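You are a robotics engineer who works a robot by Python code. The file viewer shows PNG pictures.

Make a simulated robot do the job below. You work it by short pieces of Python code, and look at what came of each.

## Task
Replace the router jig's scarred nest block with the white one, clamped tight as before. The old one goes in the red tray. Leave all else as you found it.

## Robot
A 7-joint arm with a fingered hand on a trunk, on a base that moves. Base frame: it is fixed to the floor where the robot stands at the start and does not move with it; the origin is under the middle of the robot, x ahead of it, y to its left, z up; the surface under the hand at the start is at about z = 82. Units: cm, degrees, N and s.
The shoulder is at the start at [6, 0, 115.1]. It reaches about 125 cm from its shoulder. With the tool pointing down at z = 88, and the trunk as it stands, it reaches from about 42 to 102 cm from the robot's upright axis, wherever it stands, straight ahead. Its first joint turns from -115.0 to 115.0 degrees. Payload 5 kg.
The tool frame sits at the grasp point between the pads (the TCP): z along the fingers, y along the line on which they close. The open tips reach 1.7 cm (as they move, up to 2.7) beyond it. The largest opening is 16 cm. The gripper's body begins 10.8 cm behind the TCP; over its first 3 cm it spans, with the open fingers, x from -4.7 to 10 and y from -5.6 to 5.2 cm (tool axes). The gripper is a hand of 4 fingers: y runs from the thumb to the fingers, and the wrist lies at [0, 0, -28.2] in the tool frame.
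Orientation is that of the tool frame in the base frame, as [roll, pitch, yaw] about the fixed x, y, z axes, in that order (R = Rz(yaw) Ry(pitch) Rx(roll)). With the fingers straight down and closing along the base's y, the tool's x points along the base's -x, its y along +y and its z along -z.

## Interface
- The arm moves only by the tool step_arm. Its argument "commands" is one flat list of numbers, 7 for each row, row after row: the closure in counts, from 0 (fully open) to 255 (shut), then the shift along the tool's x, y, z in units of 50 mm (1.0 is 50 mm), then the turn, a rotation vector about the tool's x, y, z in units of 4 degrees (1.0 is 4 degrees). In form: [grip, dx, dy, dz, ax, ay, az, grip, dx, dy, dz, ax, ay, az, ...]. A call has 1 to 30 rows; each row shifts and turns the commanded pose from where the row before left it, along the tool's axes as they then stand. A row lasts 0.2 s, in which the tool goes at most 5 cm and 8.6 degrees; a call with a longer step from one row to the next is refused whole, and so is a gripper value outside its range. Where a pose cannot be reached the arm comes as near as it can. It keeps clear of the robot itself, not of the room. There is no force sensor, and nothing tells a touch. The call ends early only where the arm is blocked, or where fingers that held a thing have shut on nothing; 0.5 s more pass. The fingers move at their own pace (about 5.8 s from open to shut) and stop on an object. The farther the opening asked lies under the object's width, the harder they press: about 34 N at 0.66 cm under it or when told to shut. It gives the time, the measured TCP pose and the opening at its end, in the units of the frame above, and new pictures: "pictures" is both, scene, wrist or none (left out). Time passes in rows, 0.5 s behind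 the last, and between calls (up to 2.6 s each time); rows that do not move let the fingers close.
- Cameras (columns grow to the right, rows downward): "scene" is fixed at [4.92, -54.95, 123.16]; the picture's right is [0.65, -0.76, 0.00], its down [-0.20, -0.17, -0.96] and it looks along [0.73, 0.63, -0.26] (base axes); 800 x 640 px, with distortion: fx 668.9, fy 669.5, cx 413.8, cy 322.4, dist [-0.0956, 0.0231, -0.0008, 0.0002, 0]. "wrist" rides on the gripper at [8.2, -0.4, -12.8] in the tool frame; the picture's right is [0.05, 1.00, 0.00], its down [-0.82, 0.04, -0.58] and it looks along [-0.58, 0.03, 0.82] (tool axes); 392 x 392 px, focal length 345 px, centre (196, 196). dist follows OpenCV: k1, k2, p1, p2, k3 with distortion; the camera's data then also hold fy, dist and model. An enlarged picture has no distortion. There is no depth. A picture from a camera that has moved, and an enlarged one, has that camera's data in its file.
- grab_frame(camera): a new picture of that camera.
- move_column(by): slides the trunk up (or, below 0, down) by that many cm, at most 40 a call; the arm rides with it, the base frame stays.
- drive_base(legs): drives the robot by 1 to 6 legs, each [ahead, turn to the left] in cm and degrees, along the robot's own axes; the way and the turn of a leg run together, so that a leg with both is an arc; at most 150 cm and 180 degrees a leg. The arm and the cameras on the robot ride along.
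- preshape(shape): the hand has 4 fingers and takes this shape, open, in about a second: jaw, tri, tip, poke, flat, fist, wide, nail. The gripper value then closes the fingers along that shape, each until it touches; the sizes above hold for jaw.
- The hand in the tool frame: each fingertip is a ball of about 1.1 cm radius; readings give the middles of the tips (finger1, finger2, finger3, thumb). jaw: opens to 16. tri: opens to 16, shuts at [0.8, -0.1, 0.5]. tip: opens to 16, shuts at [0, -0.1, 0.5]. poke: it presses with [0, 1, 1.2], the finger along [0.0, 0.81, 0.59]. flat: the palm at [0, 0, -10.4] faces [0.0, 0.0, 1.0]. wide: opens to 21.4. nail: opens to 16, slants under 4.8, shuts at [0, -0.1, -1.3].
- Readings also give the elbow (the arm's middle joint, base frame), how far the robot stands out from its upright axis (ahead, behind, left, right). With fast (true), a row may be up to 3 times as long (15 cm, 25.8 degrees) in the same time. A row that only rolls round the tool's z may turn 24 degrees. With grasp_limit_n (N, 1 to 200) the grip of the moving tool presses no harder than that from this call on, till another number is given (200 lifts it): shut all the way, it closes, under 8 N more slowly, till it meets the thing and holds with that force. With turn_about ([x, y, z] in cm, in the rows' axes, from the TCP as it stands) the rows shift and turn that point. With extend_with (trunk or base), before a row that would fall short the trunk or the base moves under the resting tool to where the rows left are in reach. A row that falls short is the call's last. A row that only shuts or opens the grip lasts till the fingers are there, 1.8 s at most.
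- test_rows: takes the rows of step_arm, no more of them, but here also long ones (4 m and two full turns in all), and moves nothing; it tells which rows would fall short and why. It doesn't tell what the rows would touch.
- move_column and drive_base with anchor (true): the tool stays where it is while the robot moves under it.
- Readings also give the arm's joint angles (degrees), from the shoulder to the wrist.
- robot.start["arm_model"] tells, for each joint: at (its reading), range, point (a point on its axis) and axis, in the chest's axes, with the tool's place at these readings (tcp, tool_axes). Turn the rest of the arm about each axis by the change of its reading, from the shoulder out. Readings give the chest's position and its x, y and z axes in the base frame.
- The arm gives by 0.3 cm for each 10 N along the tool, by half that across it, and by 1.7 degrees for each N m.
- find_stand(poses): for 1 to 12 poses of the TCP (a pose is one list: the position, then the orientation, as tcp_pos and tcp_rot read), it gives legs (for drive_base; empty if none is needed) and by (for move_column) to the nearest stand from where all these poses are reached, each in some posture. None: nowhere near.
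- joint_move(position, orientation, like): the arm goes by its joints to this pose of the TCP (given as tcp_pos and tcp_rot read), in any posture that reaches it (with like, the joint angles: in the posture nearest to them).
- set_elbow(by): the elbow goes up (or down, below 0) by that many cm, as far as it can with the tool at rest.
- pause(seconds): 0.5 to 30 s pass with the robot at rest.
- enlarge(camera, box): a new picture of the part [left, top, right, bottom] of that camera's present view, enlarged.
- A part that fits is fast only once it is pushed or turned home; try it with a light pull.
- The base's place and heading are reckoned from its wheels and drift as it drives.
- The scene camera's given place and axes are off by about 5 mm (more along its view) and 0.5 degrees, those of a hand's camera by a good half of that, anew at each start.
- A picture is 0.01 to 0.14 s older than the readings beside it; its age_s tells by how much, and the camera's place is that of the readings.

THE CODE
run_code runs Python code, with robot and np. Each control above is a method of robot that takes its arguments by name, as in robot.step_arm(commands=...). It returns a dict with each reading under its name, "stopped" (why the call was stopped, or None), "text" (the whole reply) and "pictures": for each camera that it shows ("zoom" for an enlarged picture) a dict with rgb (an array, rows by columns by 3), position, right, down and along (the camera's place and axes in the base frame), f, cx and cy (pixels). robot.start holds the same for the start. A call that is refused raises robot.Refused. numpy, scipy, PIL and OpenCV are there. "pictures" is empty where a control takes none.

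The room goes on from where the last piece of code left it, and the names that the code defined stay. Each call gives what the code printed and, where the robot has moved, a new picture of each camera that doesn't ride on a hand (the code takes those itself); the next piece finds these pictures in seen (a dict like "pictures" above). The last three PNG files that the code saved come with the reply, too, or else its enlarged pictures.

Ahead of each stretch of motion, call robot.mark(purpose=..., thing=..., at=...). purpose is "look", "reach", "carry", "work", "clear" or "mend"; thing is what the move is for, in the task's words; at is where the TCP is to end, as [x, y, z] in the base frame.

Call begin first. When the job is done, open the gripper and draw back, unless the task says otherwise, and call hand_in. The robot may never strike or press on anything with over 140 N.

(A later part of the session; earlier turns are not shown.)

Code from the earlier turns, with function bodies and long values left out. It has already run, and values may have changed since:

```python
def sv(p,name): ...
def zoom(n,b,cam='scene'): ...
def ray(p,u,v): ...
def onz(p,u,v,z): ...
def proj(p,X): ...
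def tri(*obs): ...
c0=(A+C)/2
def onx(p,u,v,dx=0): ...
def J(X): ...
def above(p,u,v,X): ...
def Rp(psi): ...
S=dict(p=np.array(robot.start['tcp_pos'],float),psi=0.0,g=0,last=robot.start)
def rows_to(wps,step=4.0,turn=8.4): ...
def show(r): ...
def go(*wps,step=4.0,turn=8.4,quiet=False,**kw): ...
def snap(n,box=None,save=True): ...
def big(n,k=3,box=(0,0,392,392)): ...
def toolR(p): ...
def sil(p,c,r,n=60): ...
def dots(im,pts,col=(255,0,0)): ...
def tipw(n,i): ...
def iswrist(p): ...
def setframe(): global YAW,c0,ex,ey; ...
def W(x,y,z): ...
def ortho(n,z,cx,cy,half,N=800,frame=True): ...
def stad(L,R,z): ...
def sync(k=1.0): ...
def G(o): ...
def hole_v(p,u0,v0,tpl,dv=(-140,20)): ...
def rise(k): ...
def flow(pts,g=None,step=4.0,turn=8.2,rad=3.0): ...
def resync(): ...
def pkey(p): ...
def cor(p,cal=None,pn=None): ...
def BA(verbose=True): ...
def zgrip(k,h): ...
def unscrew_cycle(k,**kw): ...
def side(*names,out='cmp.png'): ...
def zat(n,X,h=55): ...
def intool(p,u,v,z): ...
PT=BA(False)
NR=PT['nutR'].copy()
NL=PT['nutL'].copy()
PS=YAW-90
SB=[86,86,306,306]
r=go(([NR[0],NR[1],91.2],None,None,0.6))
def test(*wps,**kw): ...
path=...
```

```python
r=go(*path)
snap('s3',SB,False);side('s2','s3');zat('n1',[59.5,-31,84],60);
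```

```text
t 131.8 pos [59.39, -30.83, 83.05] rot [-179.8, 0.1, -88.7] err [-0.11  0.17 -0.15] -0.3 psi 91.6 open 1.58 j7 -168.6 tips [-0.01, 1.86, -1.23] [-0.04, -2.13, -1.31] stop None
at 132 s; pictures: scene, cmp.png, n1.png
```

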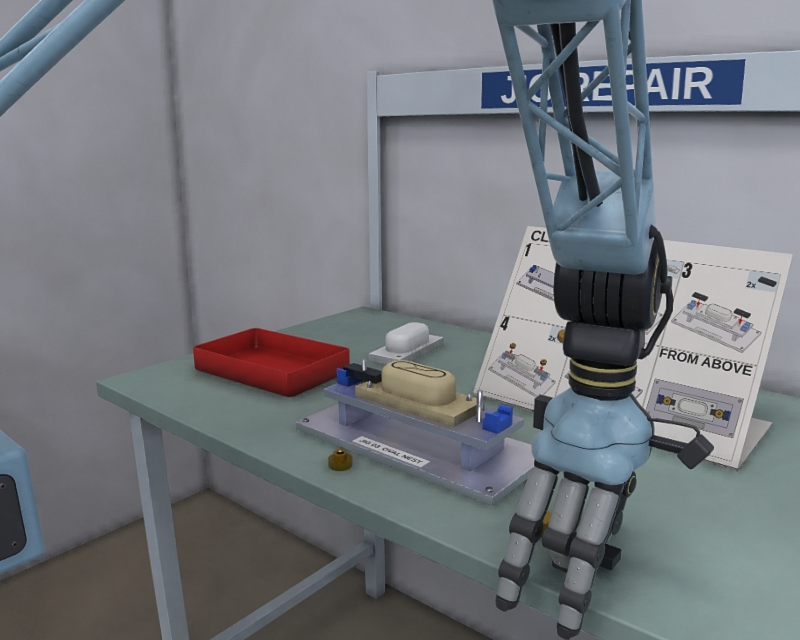

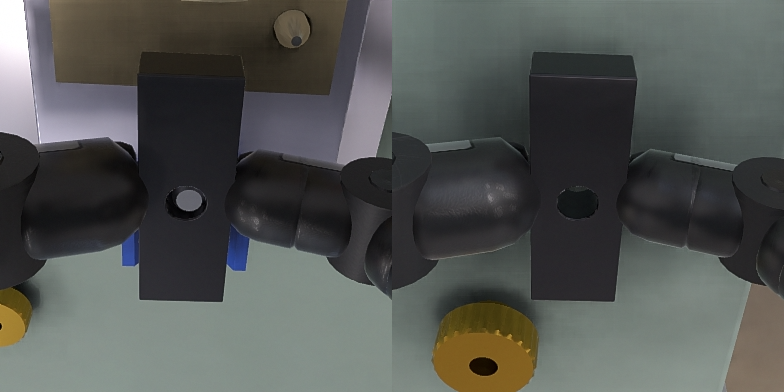

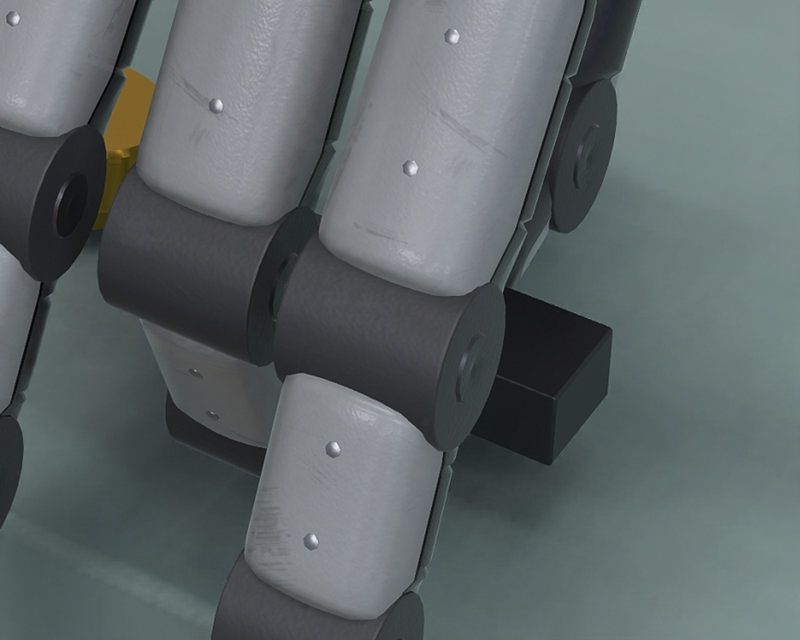

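```python
r=go(([59.5,-31,81.98],None,None,0.6))
robot.mark(purpose='clear',thing='right clamp strap',at=[59.5,-31,86])
r=go((None,None,G(3.3)),([59.5,-31,86],None,None,2.1),quiet=True)
snap('rs',[66,20,326,280])
robot.mark(purpose='reach',thing='left clamp strap',at=[NL[0],NL[1],89.4])
r=go(*flow([[60,-29,97,PS+180],[NL[0],NL[1],97,PS+180],[NL[0],NL[1],91.5,PS+180]],step=3.5),([NL[0],NL[1],89.42],None,None,0.7))
snap('s1',SB);zat('n1',[NL[0],NL[1],91],50);
```

```text
t 132.7 pos [59.3, -30.91, 81.88] rot [-179.7, 0.0, -88.7] err [-0.2   0.09 -0.1 ] -0.3 psi 91.6 open 1.58 j7 -165.8 tips [-0.01, 1.86, -1.23] [-0.04, -2.13, -1.31] stop None
t 139.2 pos [69.79, 9.93, 89.46] rot [-180.0, 0.3, -88.4] err [ 0.05 -0.05  0.04] -0.0 psi 91.6 open 3.37 j7 -131.6 tips [0.0, 2.71, -1.2] [-0.01, -3.01, -1.42] stop None
at 139 s; pictures: scene, rs.png, s1.png, n1.png
```

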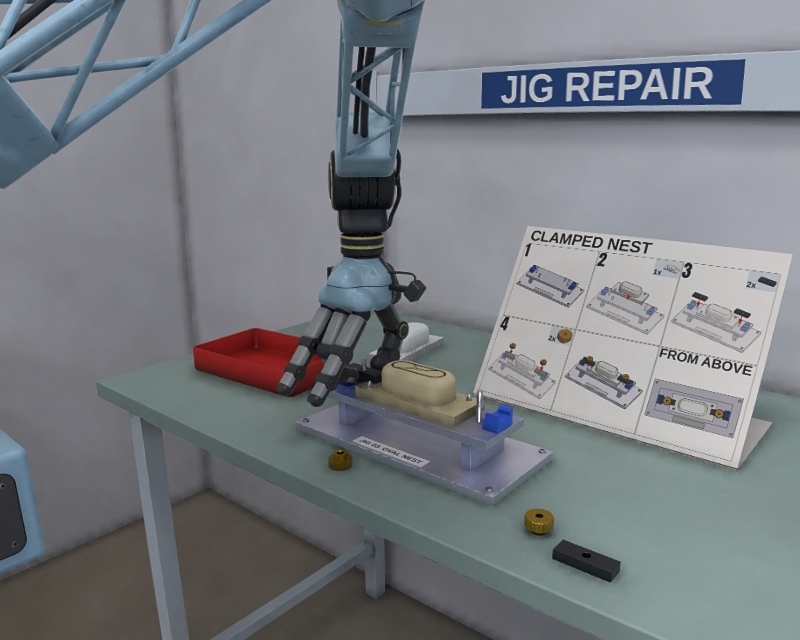

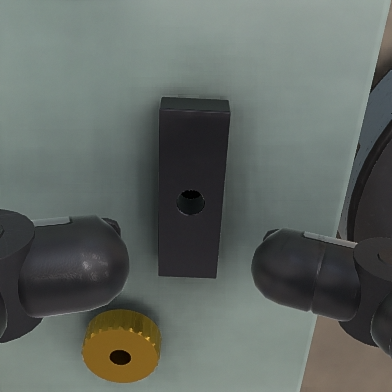

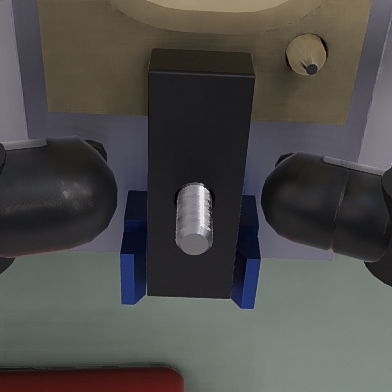

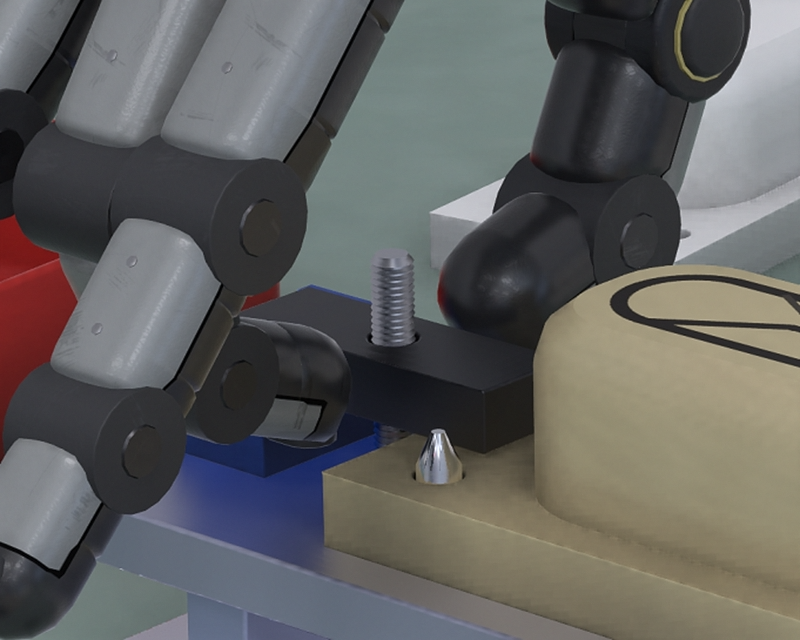

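```python
r=go(([NL[0]-0.08,NL[1]+0.03,89.33],None,None),(None,None,255),quiet=True,grasp_limit_n=10)
snap('s1',SB,False)
robot.mark(purpose='carry',thing='left clamp strap to the table',at=[58.3,21.5,81.95])
r=go((S['p']+[0,0,1.8],None,None,0.6))
snap('s2L',SB,False);side('s1','s2L')
```

```text
t 142.1 pos [69.64, 10.03, 90.98] rot [-180.0, 0.3, -88.4] err [-0.02  0.02 -0.15] -0.0 psi 91.6 open 1.61 j7 -132.3 tips [0.01, 1.84, -1.17] [-0.06, -2.21, -1.39] stop None
at 142 s; pictures: scene, cmp.png
```

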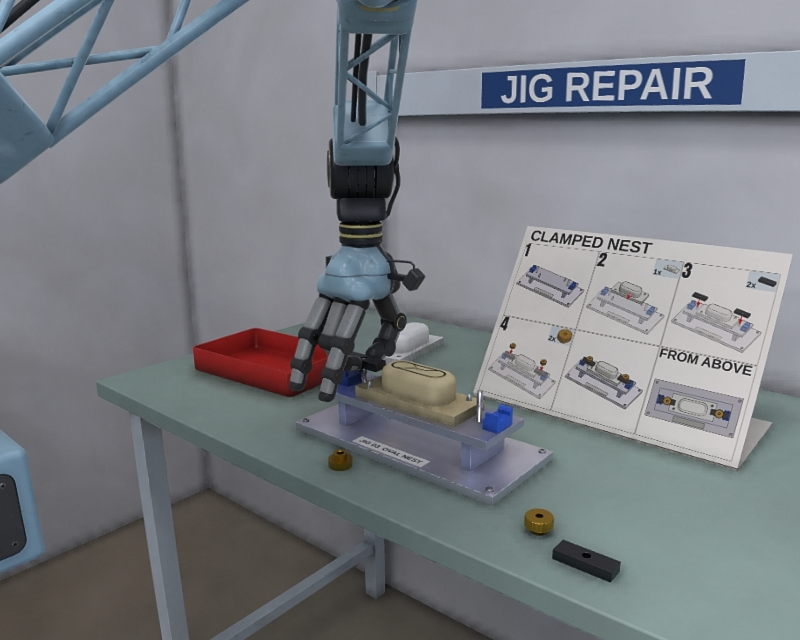

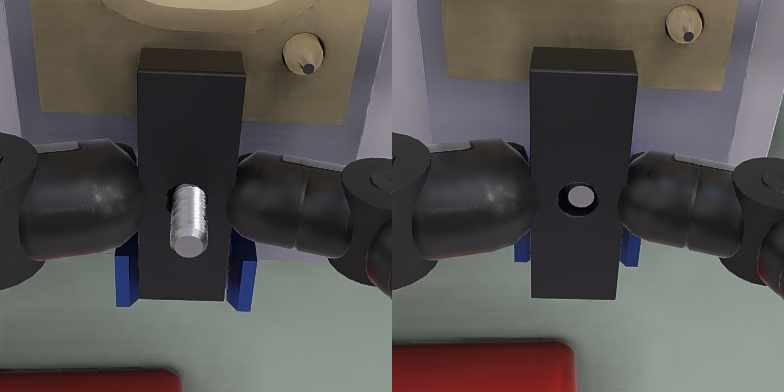

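```python
P2=PS+180;p=S['p'].copy()
r=go(([p[0],p[1],93],None,None,0.95),*flow(([p[0],p[1],93,P2],[p[0],p[1],95.5,P2],[58.3,21.5,95.5,P2],[58.3,21.5,83.2,P2]),step=2.5),([58.3,21.5,81.98],None,None,0.62))
robot.mark(purpose='clear',thing='left clamp strap',at=[58.3,21.5,86])
r=go((None,None,G(3.3)),([58.3,21.5,86],None,None,2.1),quiet=True)
snap('ls',[66,20,326,280])
robot.mark(purpose='reach',thing='scarred nest block',at=[c0[0],c0[1],91.75])
r=go(*flow([[58.3,21,98,P2],[c0[0],c0[1],98,P2]],G(8),step=3.5))
r=robot.preshape(shape='jaw');S['g']=0;S['last']=r
big('a6')
T=[tri((cor('w0'),*a),(cor('tray'),*b)) for a,b in zip([(94,193),(278,183),(272,265),(116,273)],[(490,368),(58,254),(340,167),(757,257)])];print(T)
```

```text
t 145.7 pos [58.4, 21.56, 82.09] rot [179.9, 0.1, -88.4] err [0.1  0.06 0.11] -0.0 psi 91.6 open 1.61 j7 -108.0 tips [0.01, 1.84, -1.17] [-0.06, -2.21, -1.39] stop None
t 150.3 pos [70.03, 0.05, 98.09] rot [179.8, 0.2, -88.4] err [0.   0.08 0.09] -0.0 psi 91.6 open 8.1 j7 -144.0 tips [-0.05, 5.08, 0.72] [-0.01, -5.31, 0.45] stop None
[(array([69.22, 26.55, 86.37]), [0.03, 0.03]), (array([66.38, 51.  , 86.42]), [0.02, 0.02]), (array([81.89, 52.93, 86.37]), [0.09, 0.09]), (array([84.57, 28.25, 86.58]), [0.02, 0.02])]
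at 151 s; pictures: scene, ls.png, a6.png
```

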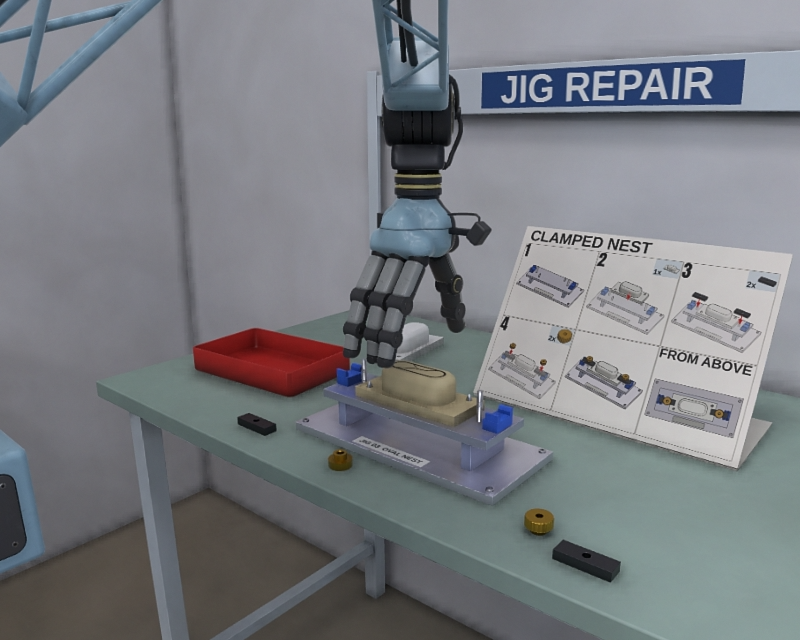

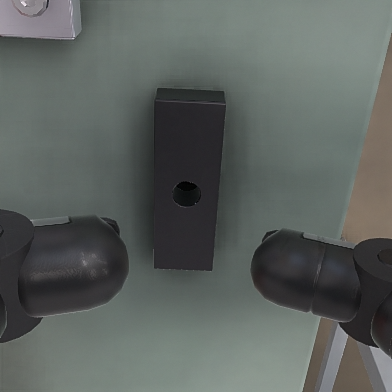

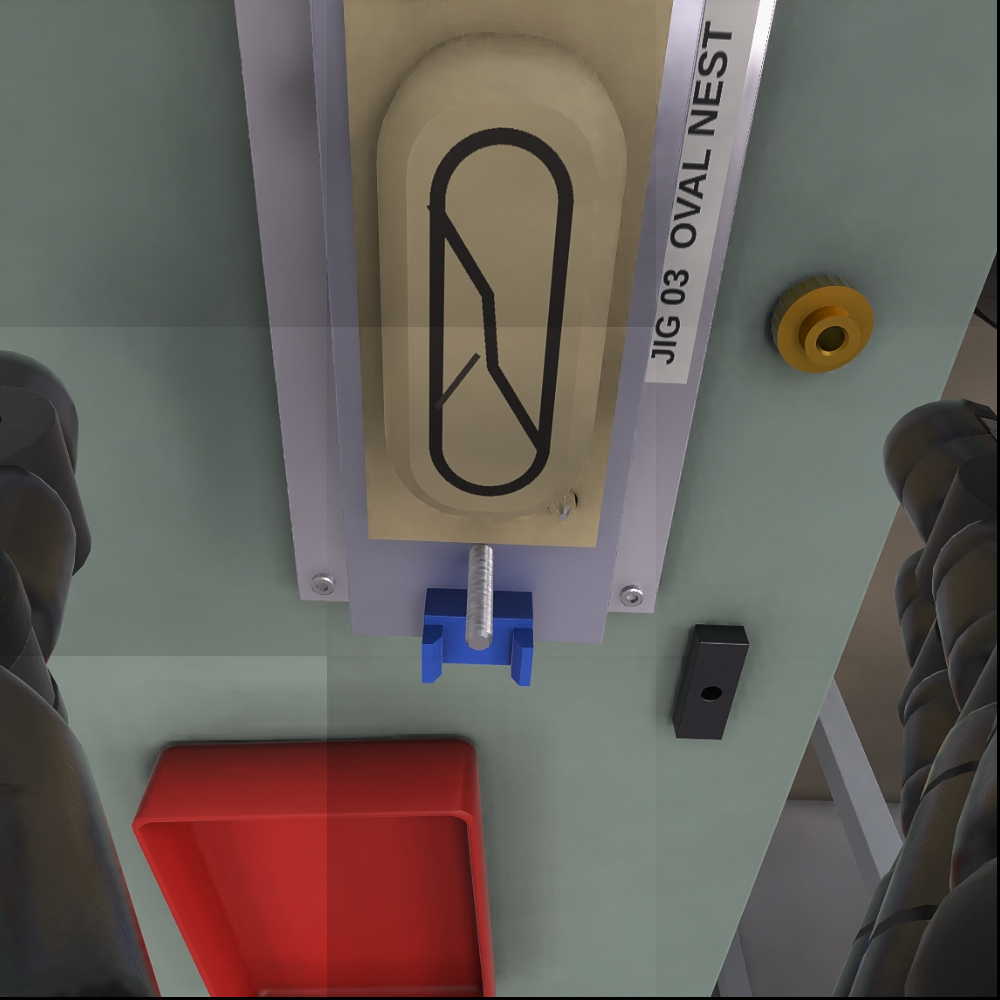

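```python
r=go(([c0[0]-0.05,c0[1],91.75],P2,G(6),0.4),(None,None,255),grasp_limit_n=30)
print(r['fingertips']);big('o1')
robot.mark(purpose='carry',thing='scarred nest block to the red tray',at=[75.5,39.7,85.9])
r=go((S['p']+[0,0,2.8],None,None,0.7))
big('o2');zat('n1',[c0[0],c0[1],91],100);
```

```text
t 156.0 pos [70.09, -0.18, 91.8] rot [179.8, 0.1, -88.5] err [ 0.11 -0.15  0.05] -0.1 psi 91.6 open 4.61 j7 -141.2 tips [0.03, 3.38, 0.52] [-0.02, -3.5, 0.4] stop None
[[2.92, 3.43, 0.58], [0.03, 3.38, 0.52], [-3.03, 3.4, 0.61], [-0.02, -3.5, 0.4]]
t 157.1 pos [70.09, 0.06, 94.58] rot [179.9, 0.2, -88.3] err [0.11 0.09 0.03] 0.1 psi 91.6 open 4.6 j7 -142.6 tips [0.03, 3.38, 0.52] [-0.02, -3.5, 0.4] stop None
at 157 s; pictures: scene, o1.png, o2.png, n1.png
```

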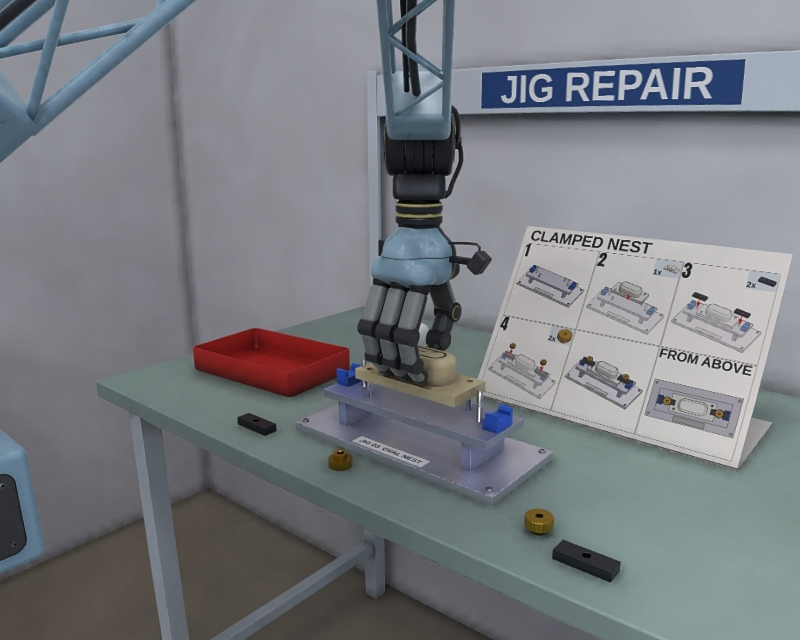

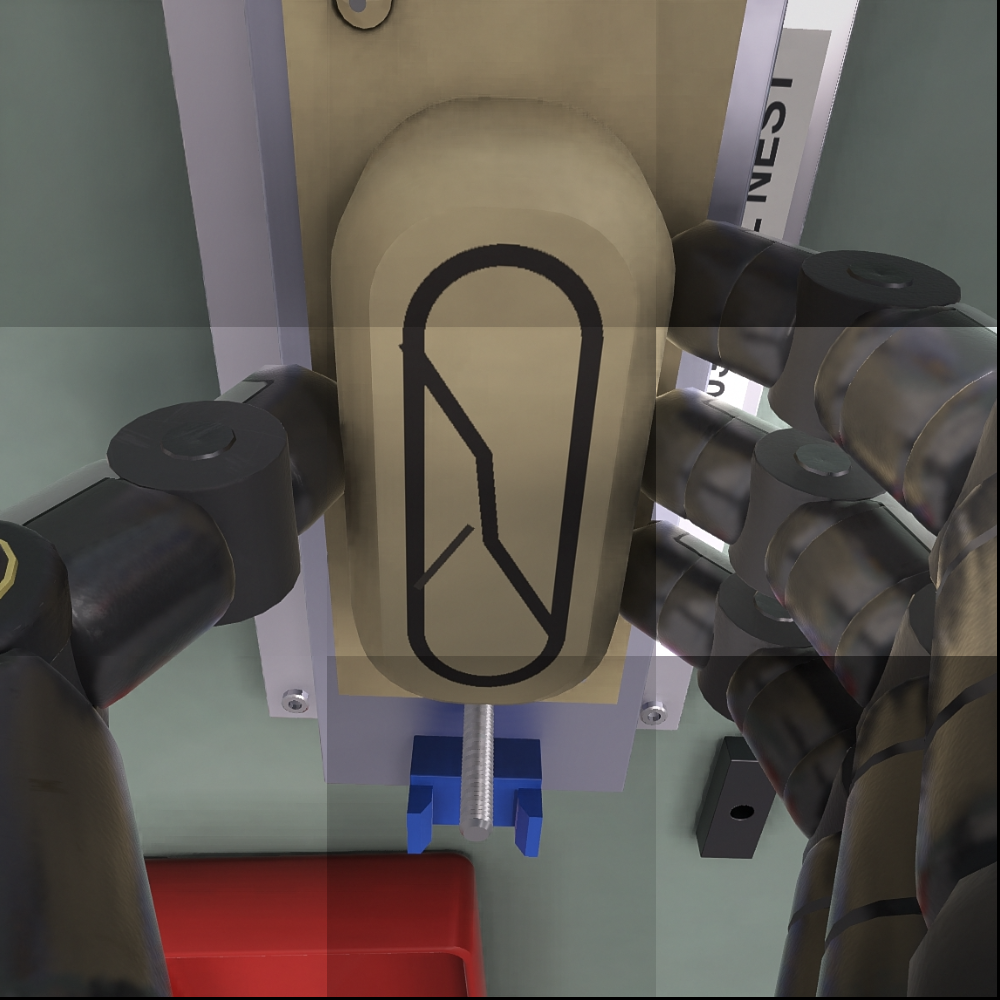

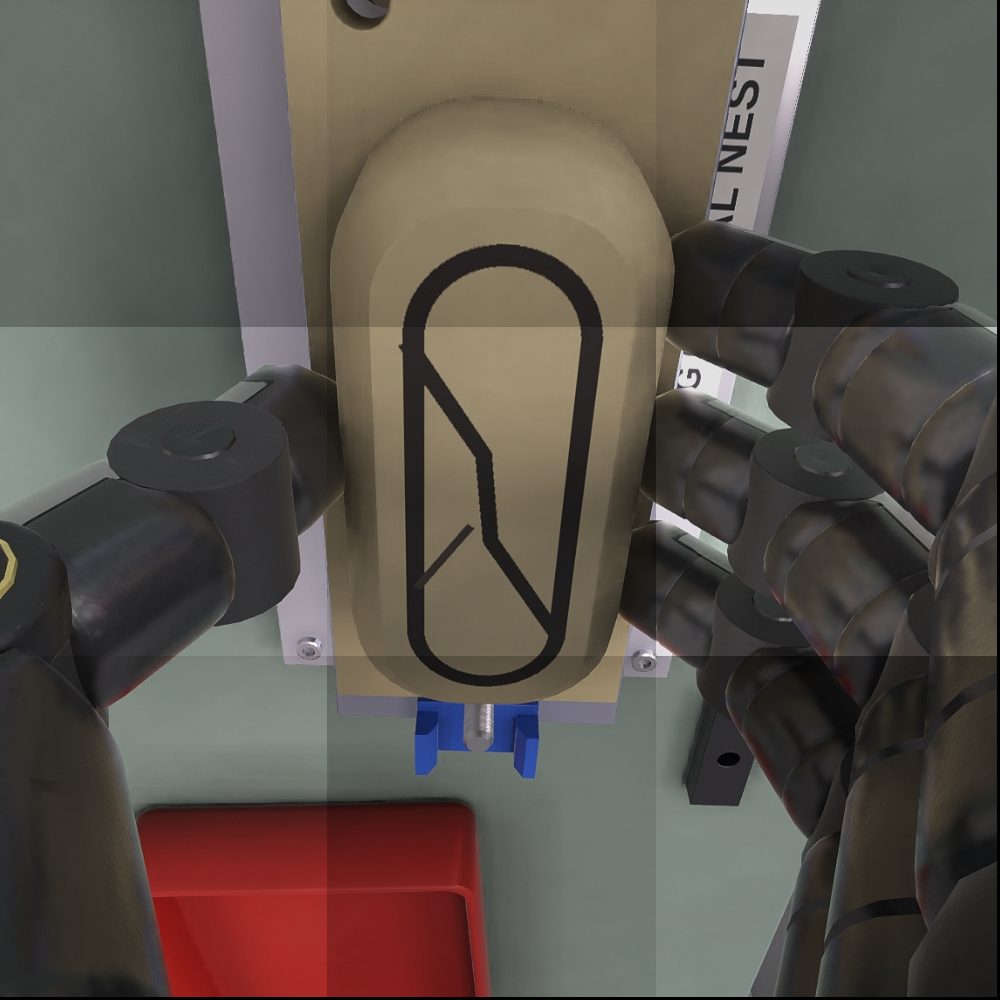

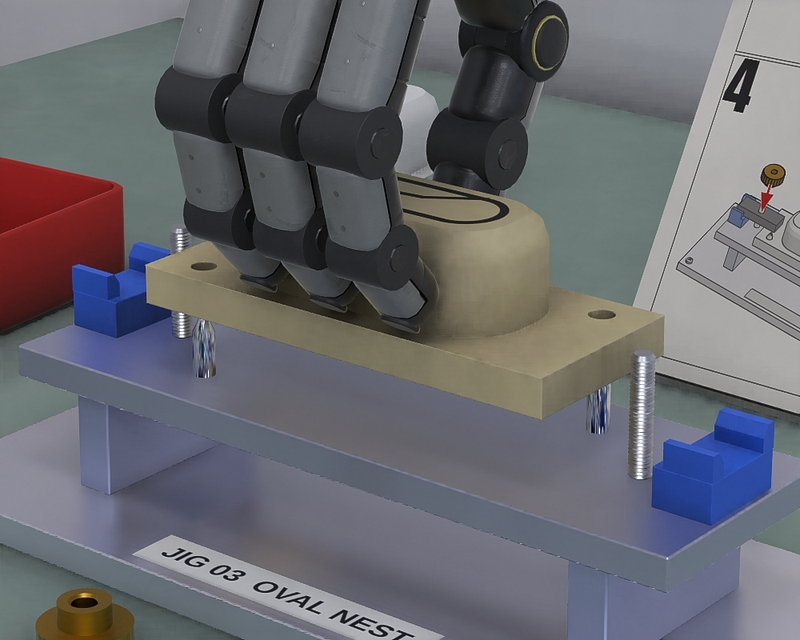

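```python
p=S['p'].copy()
r=go(([p[0],p[1],96.6],None,None,2.1),*flow(([p[0],p[1],96.6,P2],[p[0],p[1],99,P2],[75.5,39.7,97,96.4],[75.5,39.7,87.2,96.4]),step=3.5),([75.5,39.7,85.8],None,None,0.5))
print(r['fingertips']);zat('n1',[75.5,39.7,86],90);snap('g1');
```

```text
t 161.3 pos [75.75, 39.88, 85.98] rot [179.9, 0.3, -83.7] err [0.25 0.18 0.18] -0.1 psi 96.4 open 4.6 j7 -125.6 tips [0.03, 3.38, 0.52] [-0.02, -3.5, 0.4] stop None
[[2.92, 3.43, 0.58], [0.03, 3.38, 0.52], [-3.03, 3.4, 0.61], [-0.02, -3.5, 0.4]]
at 161 s; pictures: scene, n1.png, g1.png
```

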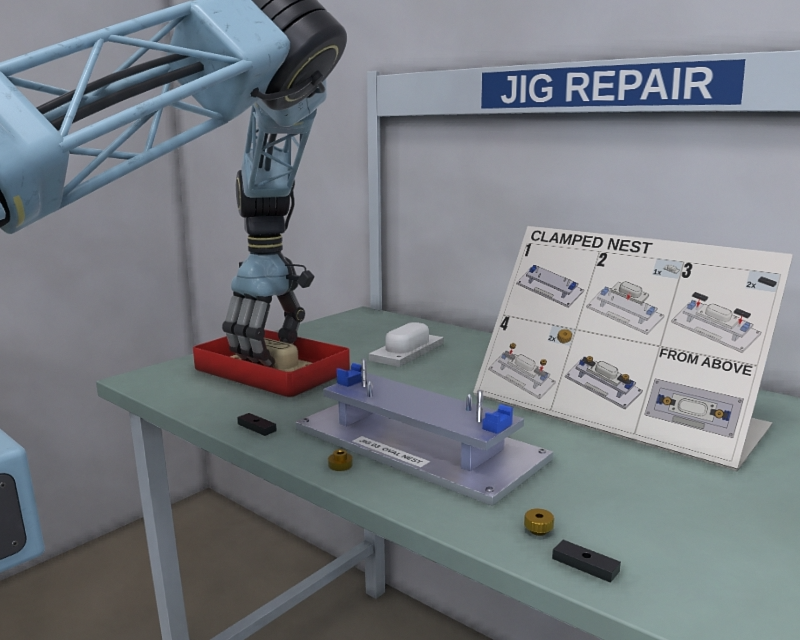

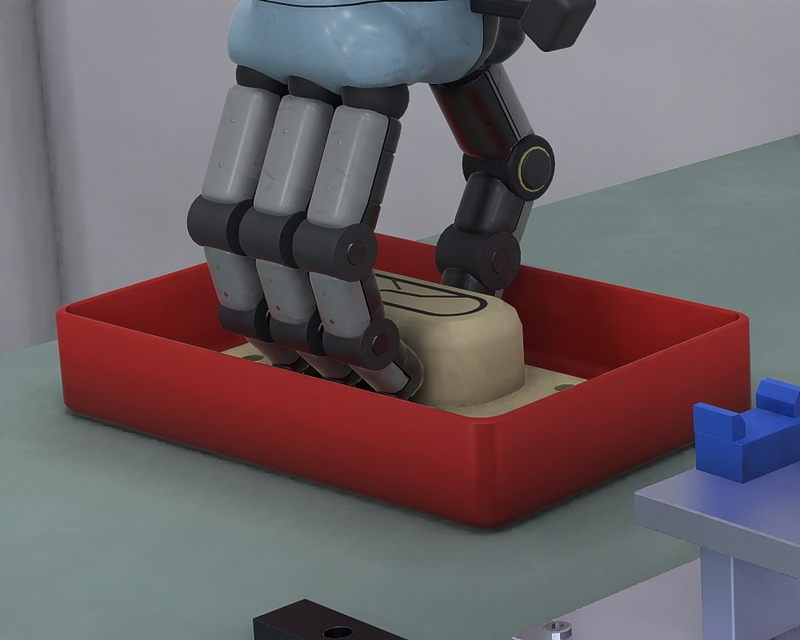

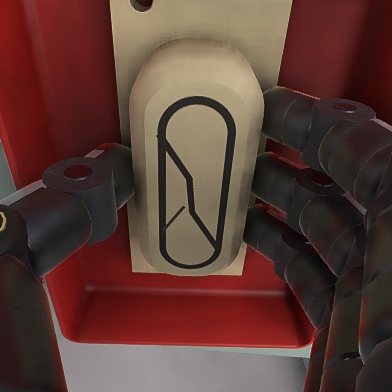

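```python
h1=onz(cor('w0white'),110.5,105.5,83.35);h2=onz(cor('w0white'),281.5,285.5,83.35)
WC=(h1+h2)/2;d=h2-h1;print(h1,h2,WC,np.linalg.norm(d),np.linalg.norm(PT['pinL']-PT['pinR']))
WY=np.degrees(np.arctan2(d[1],d[0])-np.arctan2(2.305,6.815));print('yaw',WY)
print([onz(cor('w0white'),u,v,83.35).round(2) for u,v in [(72.5,81.5),(238,69),(313,304.5)]],onz(cor('white'),658,214,83.35))
for rr in (0,):
    d=Rp(S['psi']).T@(np.array([WC[0],WC[1],85.55])-S['p'])/5
    print(robot.test_rows(commands=[150,*map(float,d),0,0,float((S['psi']-WY)/4)])['text'])
print(robot.find_stand(poses=[[float(WC[0]),float(WC[1]),85.5,180,0,float(WY-180)],[70,0,91.7,180,0,-88.4],[58.3,21.5,82,180,0,-88.4],[58.6,3.5,82,180,0,0]]))
```

```text
[93.958 24.909 83.35 ] [106.551  31.619  83.35 ] [100.254  28.264  83.35 ] 14.269570769658579 14.385356994680809
yaw 9.359769434459128
[array([92.51, 23.49, 83.35]), array([91.38, 30.39, 83.35]), array([108.02,  33.06,  83.35])] [109.328  26.295  83.35 ]
would fall short: row 1 (row 1: the arm is stretched; short by 2.9 cm and 9.0 degrees; no clear posture reaches the last pose from here; it does with the base 10.0 cm ahead and 0.0 to the left; it does with the tool turned by [24.0, -18.0, 0.0] degrees about the base axes; with extend_with the robot looks for a place from which the rows are in reach)
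fingertips at the last pose, as now bent (base frame): [[96.9, 31.1, 85.0], [99.9, 31.6, 85.0], [102.8, 32.1, 85.0], [101.0, 24.8, 85.2]]
{'stopped': None, 'text': 'legs: [[0.0, 45.0], [21.21, 0.0], [0.0, -45.0]]\nby: 0.0', 'legs': [[0.0, 45.0], [21.21, 0.0], [0.0, -45.0]], 'by': 0.0, 'pictures': {}}
at 161 s; pictures: scene
```

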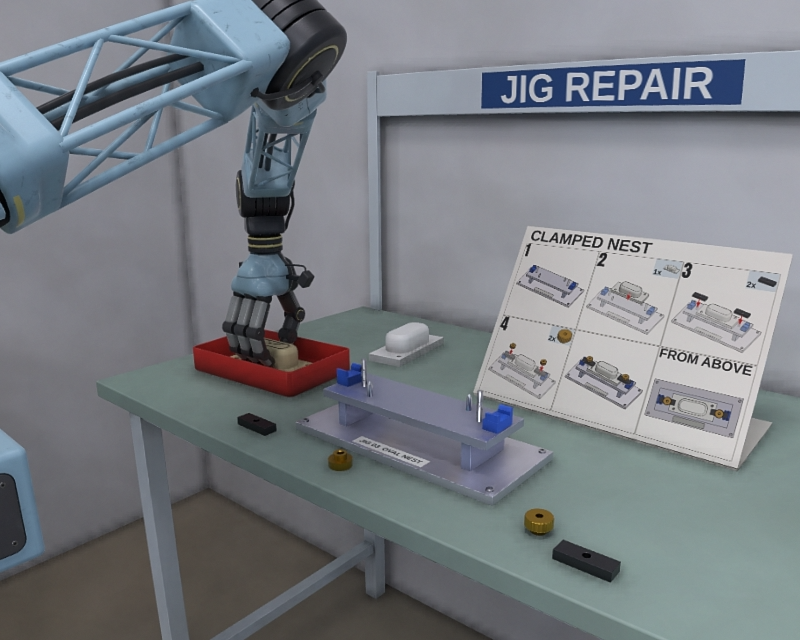

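```python
robot.mark(purpose='clear',thing='scarred nest block',at=[75.5,39.7,95])
r=go((None,None,G(6.6)),([75.5,39.7,95],None,None,3.1))
print(r['robot x, y, heading']);p_before=np.array(r['tcp_pos'])
robot.mark(purpose='reach',thing='white nest block',at=[float(WC[0]),float(WC[1]),85.55])
r=robot.drive_base(legs=[[10,0]]);print(r['text']);S['last']=r
print({k:v for k,v in r['pictures']['scene'].items() if k!='rgb'})
```

```text
t 163.5 pos [75.57, 39.62, 95.05] rot [-179.9, 0.3, -83.6] err [ 0.07 -0.08  0.05] 0.0 psi 96.4 open 6.61 j7 -127.0 tips [0.0, 4.36, 0.65] [-0.01, -4.62, 0.39] stop None
[0.05, -0.12, 0.0]
t: 165.0
tcp_pos: [85.85, 39.66, 95.05]
tcp_rot: [179.9, 0.0, -83.7]
opening: 6.61
shape: jaw
fingertips: [[3.0, 4.33, 0.73], [0.0, 4.36, 0.65], [-2.93, 4.4, 0.72], [-0.01, -4.62, 0.39]]
joint angles: [-0.3, 60.1, 54.6, 76.8, -49.6, 68.0, -127.1]
elbow: [60.57, 3.73, 137.68]
trunk travel left (down, up): [-50.6, 48.4]
robot x, y, heading: [9.95, -0.01, -0.3]
stands out: [84.9, 31.0, 46.0, 35.0]
chest position: [10.09, 0.06, 115.14]
chest axes: [[1.0, -0.0009, 0.0001], [0.0009, 1.0, -0.0001], [-0.0001, 0.0001, 1.0]]
{'position': array([  4.92, -54.95, 123.16]), 'right': array([ 0.649, -0.761,  0.   ]), 'down': array([-0.2  , -0.17 , -0.965]), 'along': array([ 0.735,  0.626, -0.262]), 'f': 668.9, 'cx': 413.8, 'cy': 322.4, 'fy': 669.5, 'dist': array([-0.096,  0.023, -0.001,  0.   ,  0.   ]), 'model': 'radial', 'age_s': 0.139}
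at 165 s; pictures: scene
```

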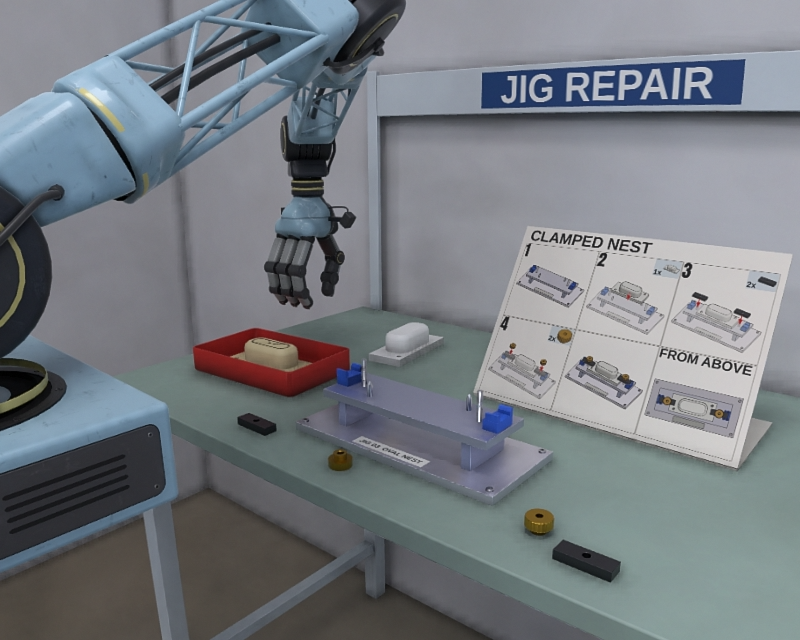

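```python
S['p']=np.array([85.7,39.7,95.0])
r=go(*flow([[WC[0],WC[1],96,WY+6],[WC[0],WC[1],92.5,WY]],step=3.5))
print(r['joint angles'])
big('w1');zoom('white2',[345,295,465,391]);
```

```text
t 167.9 pos [100.33, 28.24, 92.49] rot [-179.9, -0.1, -170.8] err [ 0.08 -0.02 -0.01] -0.2 psi 9.4 open 6.61 j7 -64.2 tips [0.0, 4.36, 0.65] [-0.01, -4.62, 0.39] stop None
[-2.7, 64.6, 37.5, 55.5, -36.0, 69.7, -64.2]
at 168 s; pictures: scene, w1.png, white2.png
```

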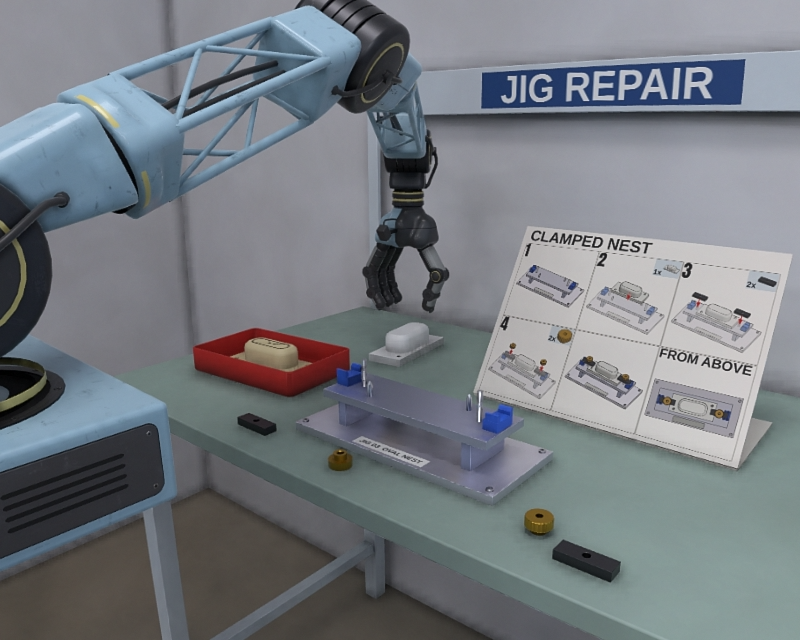

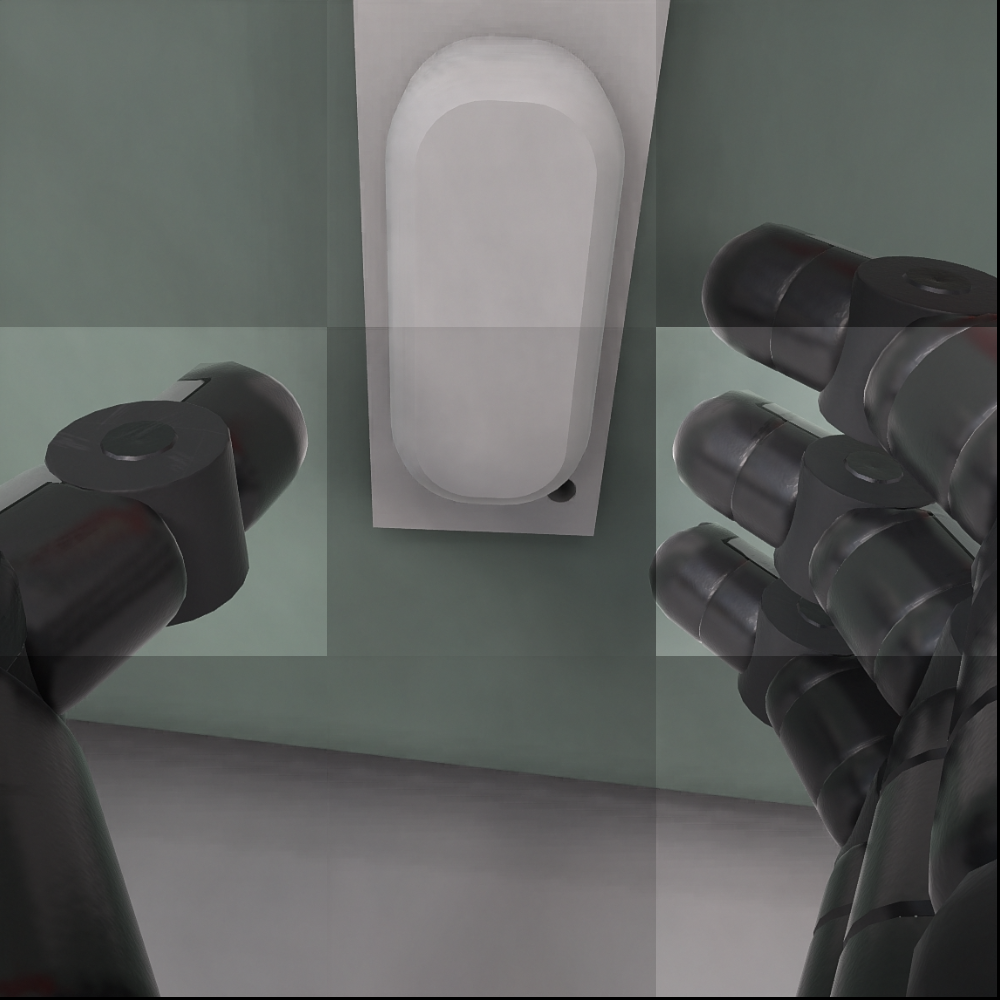

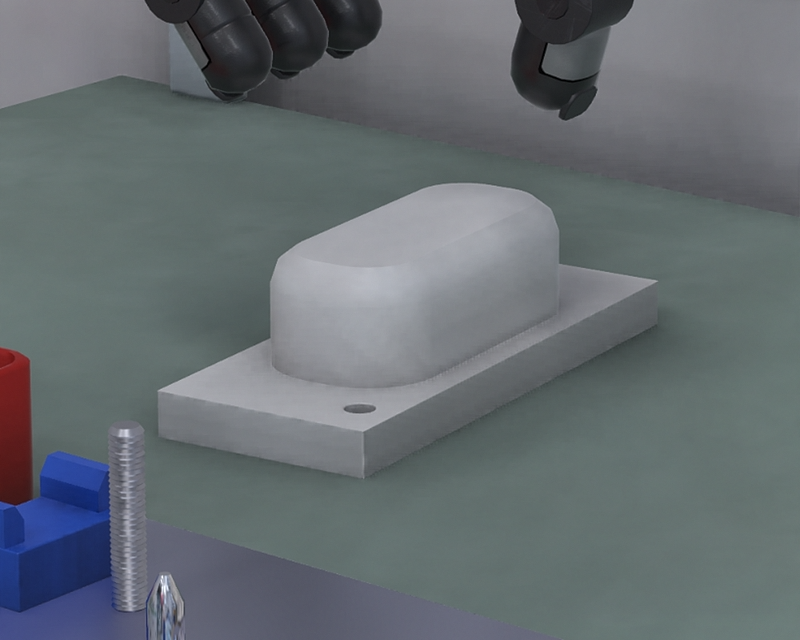

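```python
a,b,c,d_=[onz(cor('w1'),u,v,83.33) for u,v in [(373.5,527),(594,536),(353.5,1),(669.5,1)]]
ax=(a+b-c-d_);ax/=np.linalg.norm(ax);ax1=(a-c)/np.linalg.norm(a-c)+(b-d_)/np.linalg.norm(b-d_);ax1/=np.linalg.norm(ax1)
WC2=(a+b)/2-8.49*ax1;WY2=np.degrees(np.arctan2(ax1[1],ax1[0]));print(a,b,np.linalg.norm(a-b),WC2,WY2)
assert np.linalg.norm(WC2-WC)<0.7
tgt=WC2+Rp(WY2)@np.array([0,0.05,0]);tgt[2]=85.55
r=go(([tgt[0],tgt[1],87],WY2,G(6.1),2.0),(tgt,None,None,0.8),(None,None,255),grasp_limit_n=30)
print(r['fingertips'])
robot.mark(purpose='carry',thing='white nest block onto the jig',at=[c0[0],c0[1],91.75])
r=go((S['p']+[0,0,3],None,None,1.0))
big('w2');
```

```text
[109.388  26.093  83.33 ] [108.263  32.939  83.33 ] 6.9375611041115866 [100.443  28.171  83.33 ] 9.113251128423755
t 171.4 pos [100.55, 28.17, 85.43] rot [179.9, 0.0, -171.2] err [ 0.12 -0.05 -0.12] -0.3 psi 9.1 open 4.75 j7 -63.1 tips [0.03, 3.39, 0.6] [0.03, -3.55, 0.34] stop None
[[3.04, 3.37, 0.62], [0.03, 3.39, 0.6], [-3.07, 3.32, 0.61], [0.03, -3.55, 0.34]]
t 172.4 pos [100.4, 28.13, 88.64] rot [180.0, -0.1, -171.2] err [-0.03 -0.09  0.09] -0.3 psi 9.1 open 4.75 j7 -63.4 tips [0.03, 3.39, 0.6] [0.03, -3.55, 0.34] stop None
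at 172 s; pictures: scene, w2.png
```

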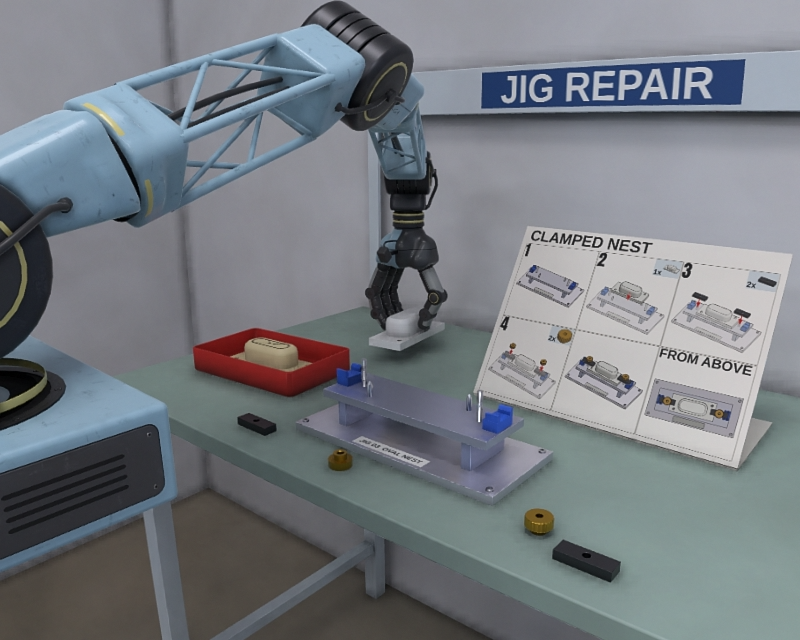

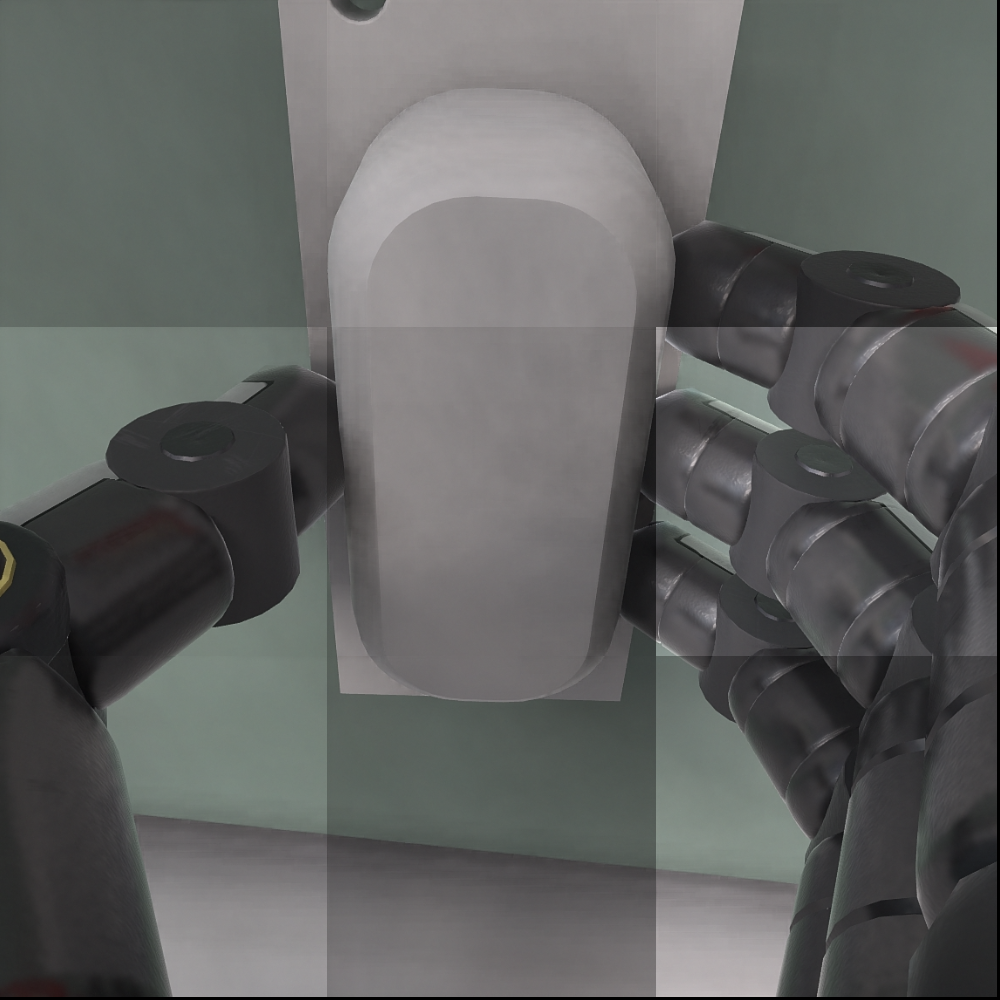

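```python
p=S['p'].copy()
r=go(*flow([[p[0]-1,p[1],99,WY2+12],[c0[0]-0.03,c0[1]+0.13,99,P2-2],[c0[0]-0.03,c0[1]+0.13,96.5,P2]],step=3.5),([c0[0]-0.03,c0[1]+0.13,94.55],None,None,1.0))
big('w3');zat('n2',[c0[0],c0[1],91],100);
```

```text
t 176.3 pos [69.99, 0.08, 94.7] rot [179.7, 0.1, -88.6] err [-0.01 -0.02  0.15] -0.2 psi 91.6 open 4.75 j7 -137.2 tips [0.03, 3.39, 0.6] [0.03, -3.55, 0.34] stop None
at 176 s; pictures: scene, w3.png, n2.png
```

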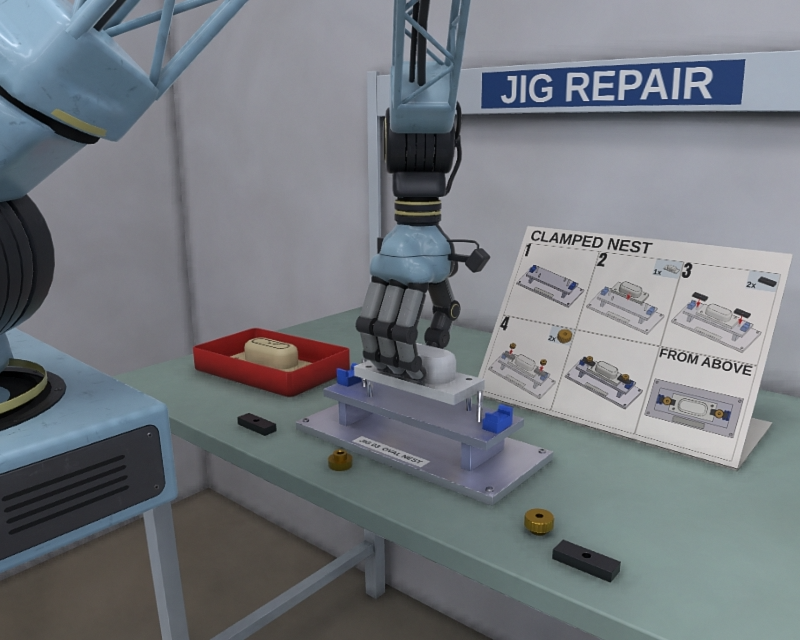

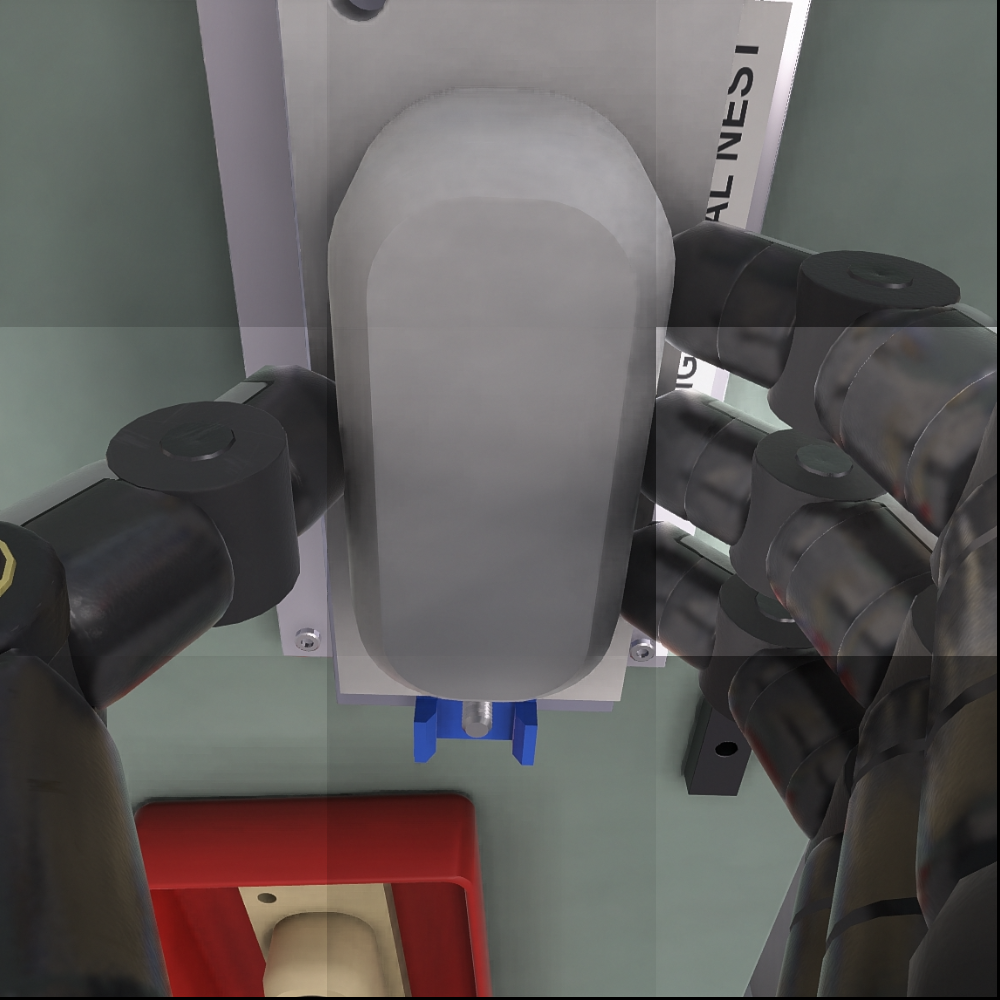

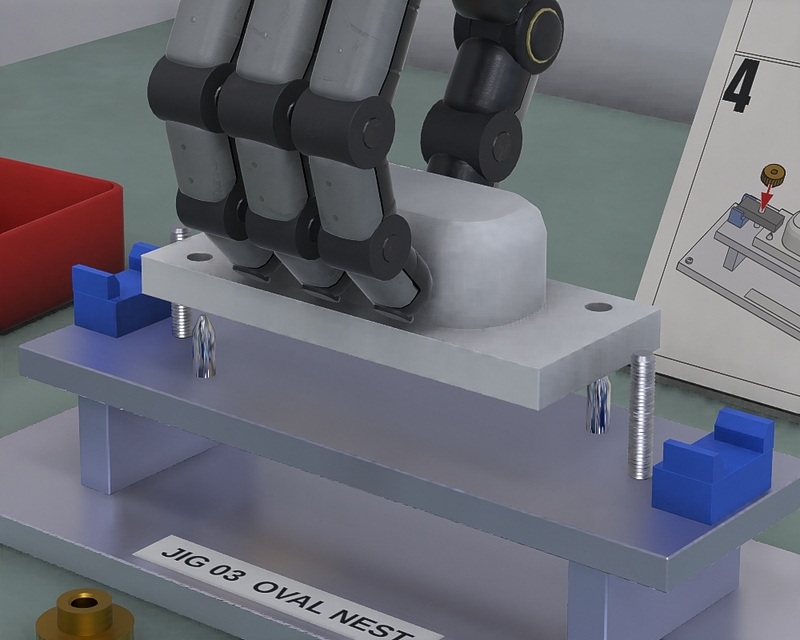

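```python
for n,pts in (('n1',[(147,264),(543,378),(664,316)]),('n2',[(142,255),(540,370),(660,309)])):
    print([above(cor(n),u,v,PT[k]).round(2)-PT[k].round(2) for (u,v),k in zip(pts,['fFL','fFR','fBR'])])
p=S['p']+np.array([0.1,-0.09,0])
r=go(([p[0],p[1],94.1],None,None),([p[0],p[1],91.9],None,None,0.45))
zat('n3',[c0[0],c0[1],91],100);snap('g1');
```

```text
[array([-15.78,   9.8 ,   8.96]), array([-14.14,  11.61,   8.23]), array([-14.94,  13.4 ,   8.08])]
[array([-0.04,  0.03,  3.01]), array([-0.01,  0.01,  2.93]), array([-0.07,  0.1 ,  2.94])]
t 177.8 pos [70.14, 0.06, 91.93] rot [179.6, 0.0, -88.7] err [0.04 0.05 0.03] -0.3 psi 91.6 open 4.74 j7 -135.3 tips [0.03, 3.39, 0.6] [0.03, -3.55, 0.34] stop None
at 178 s; pictures: scene, n3.png, g1.png
```

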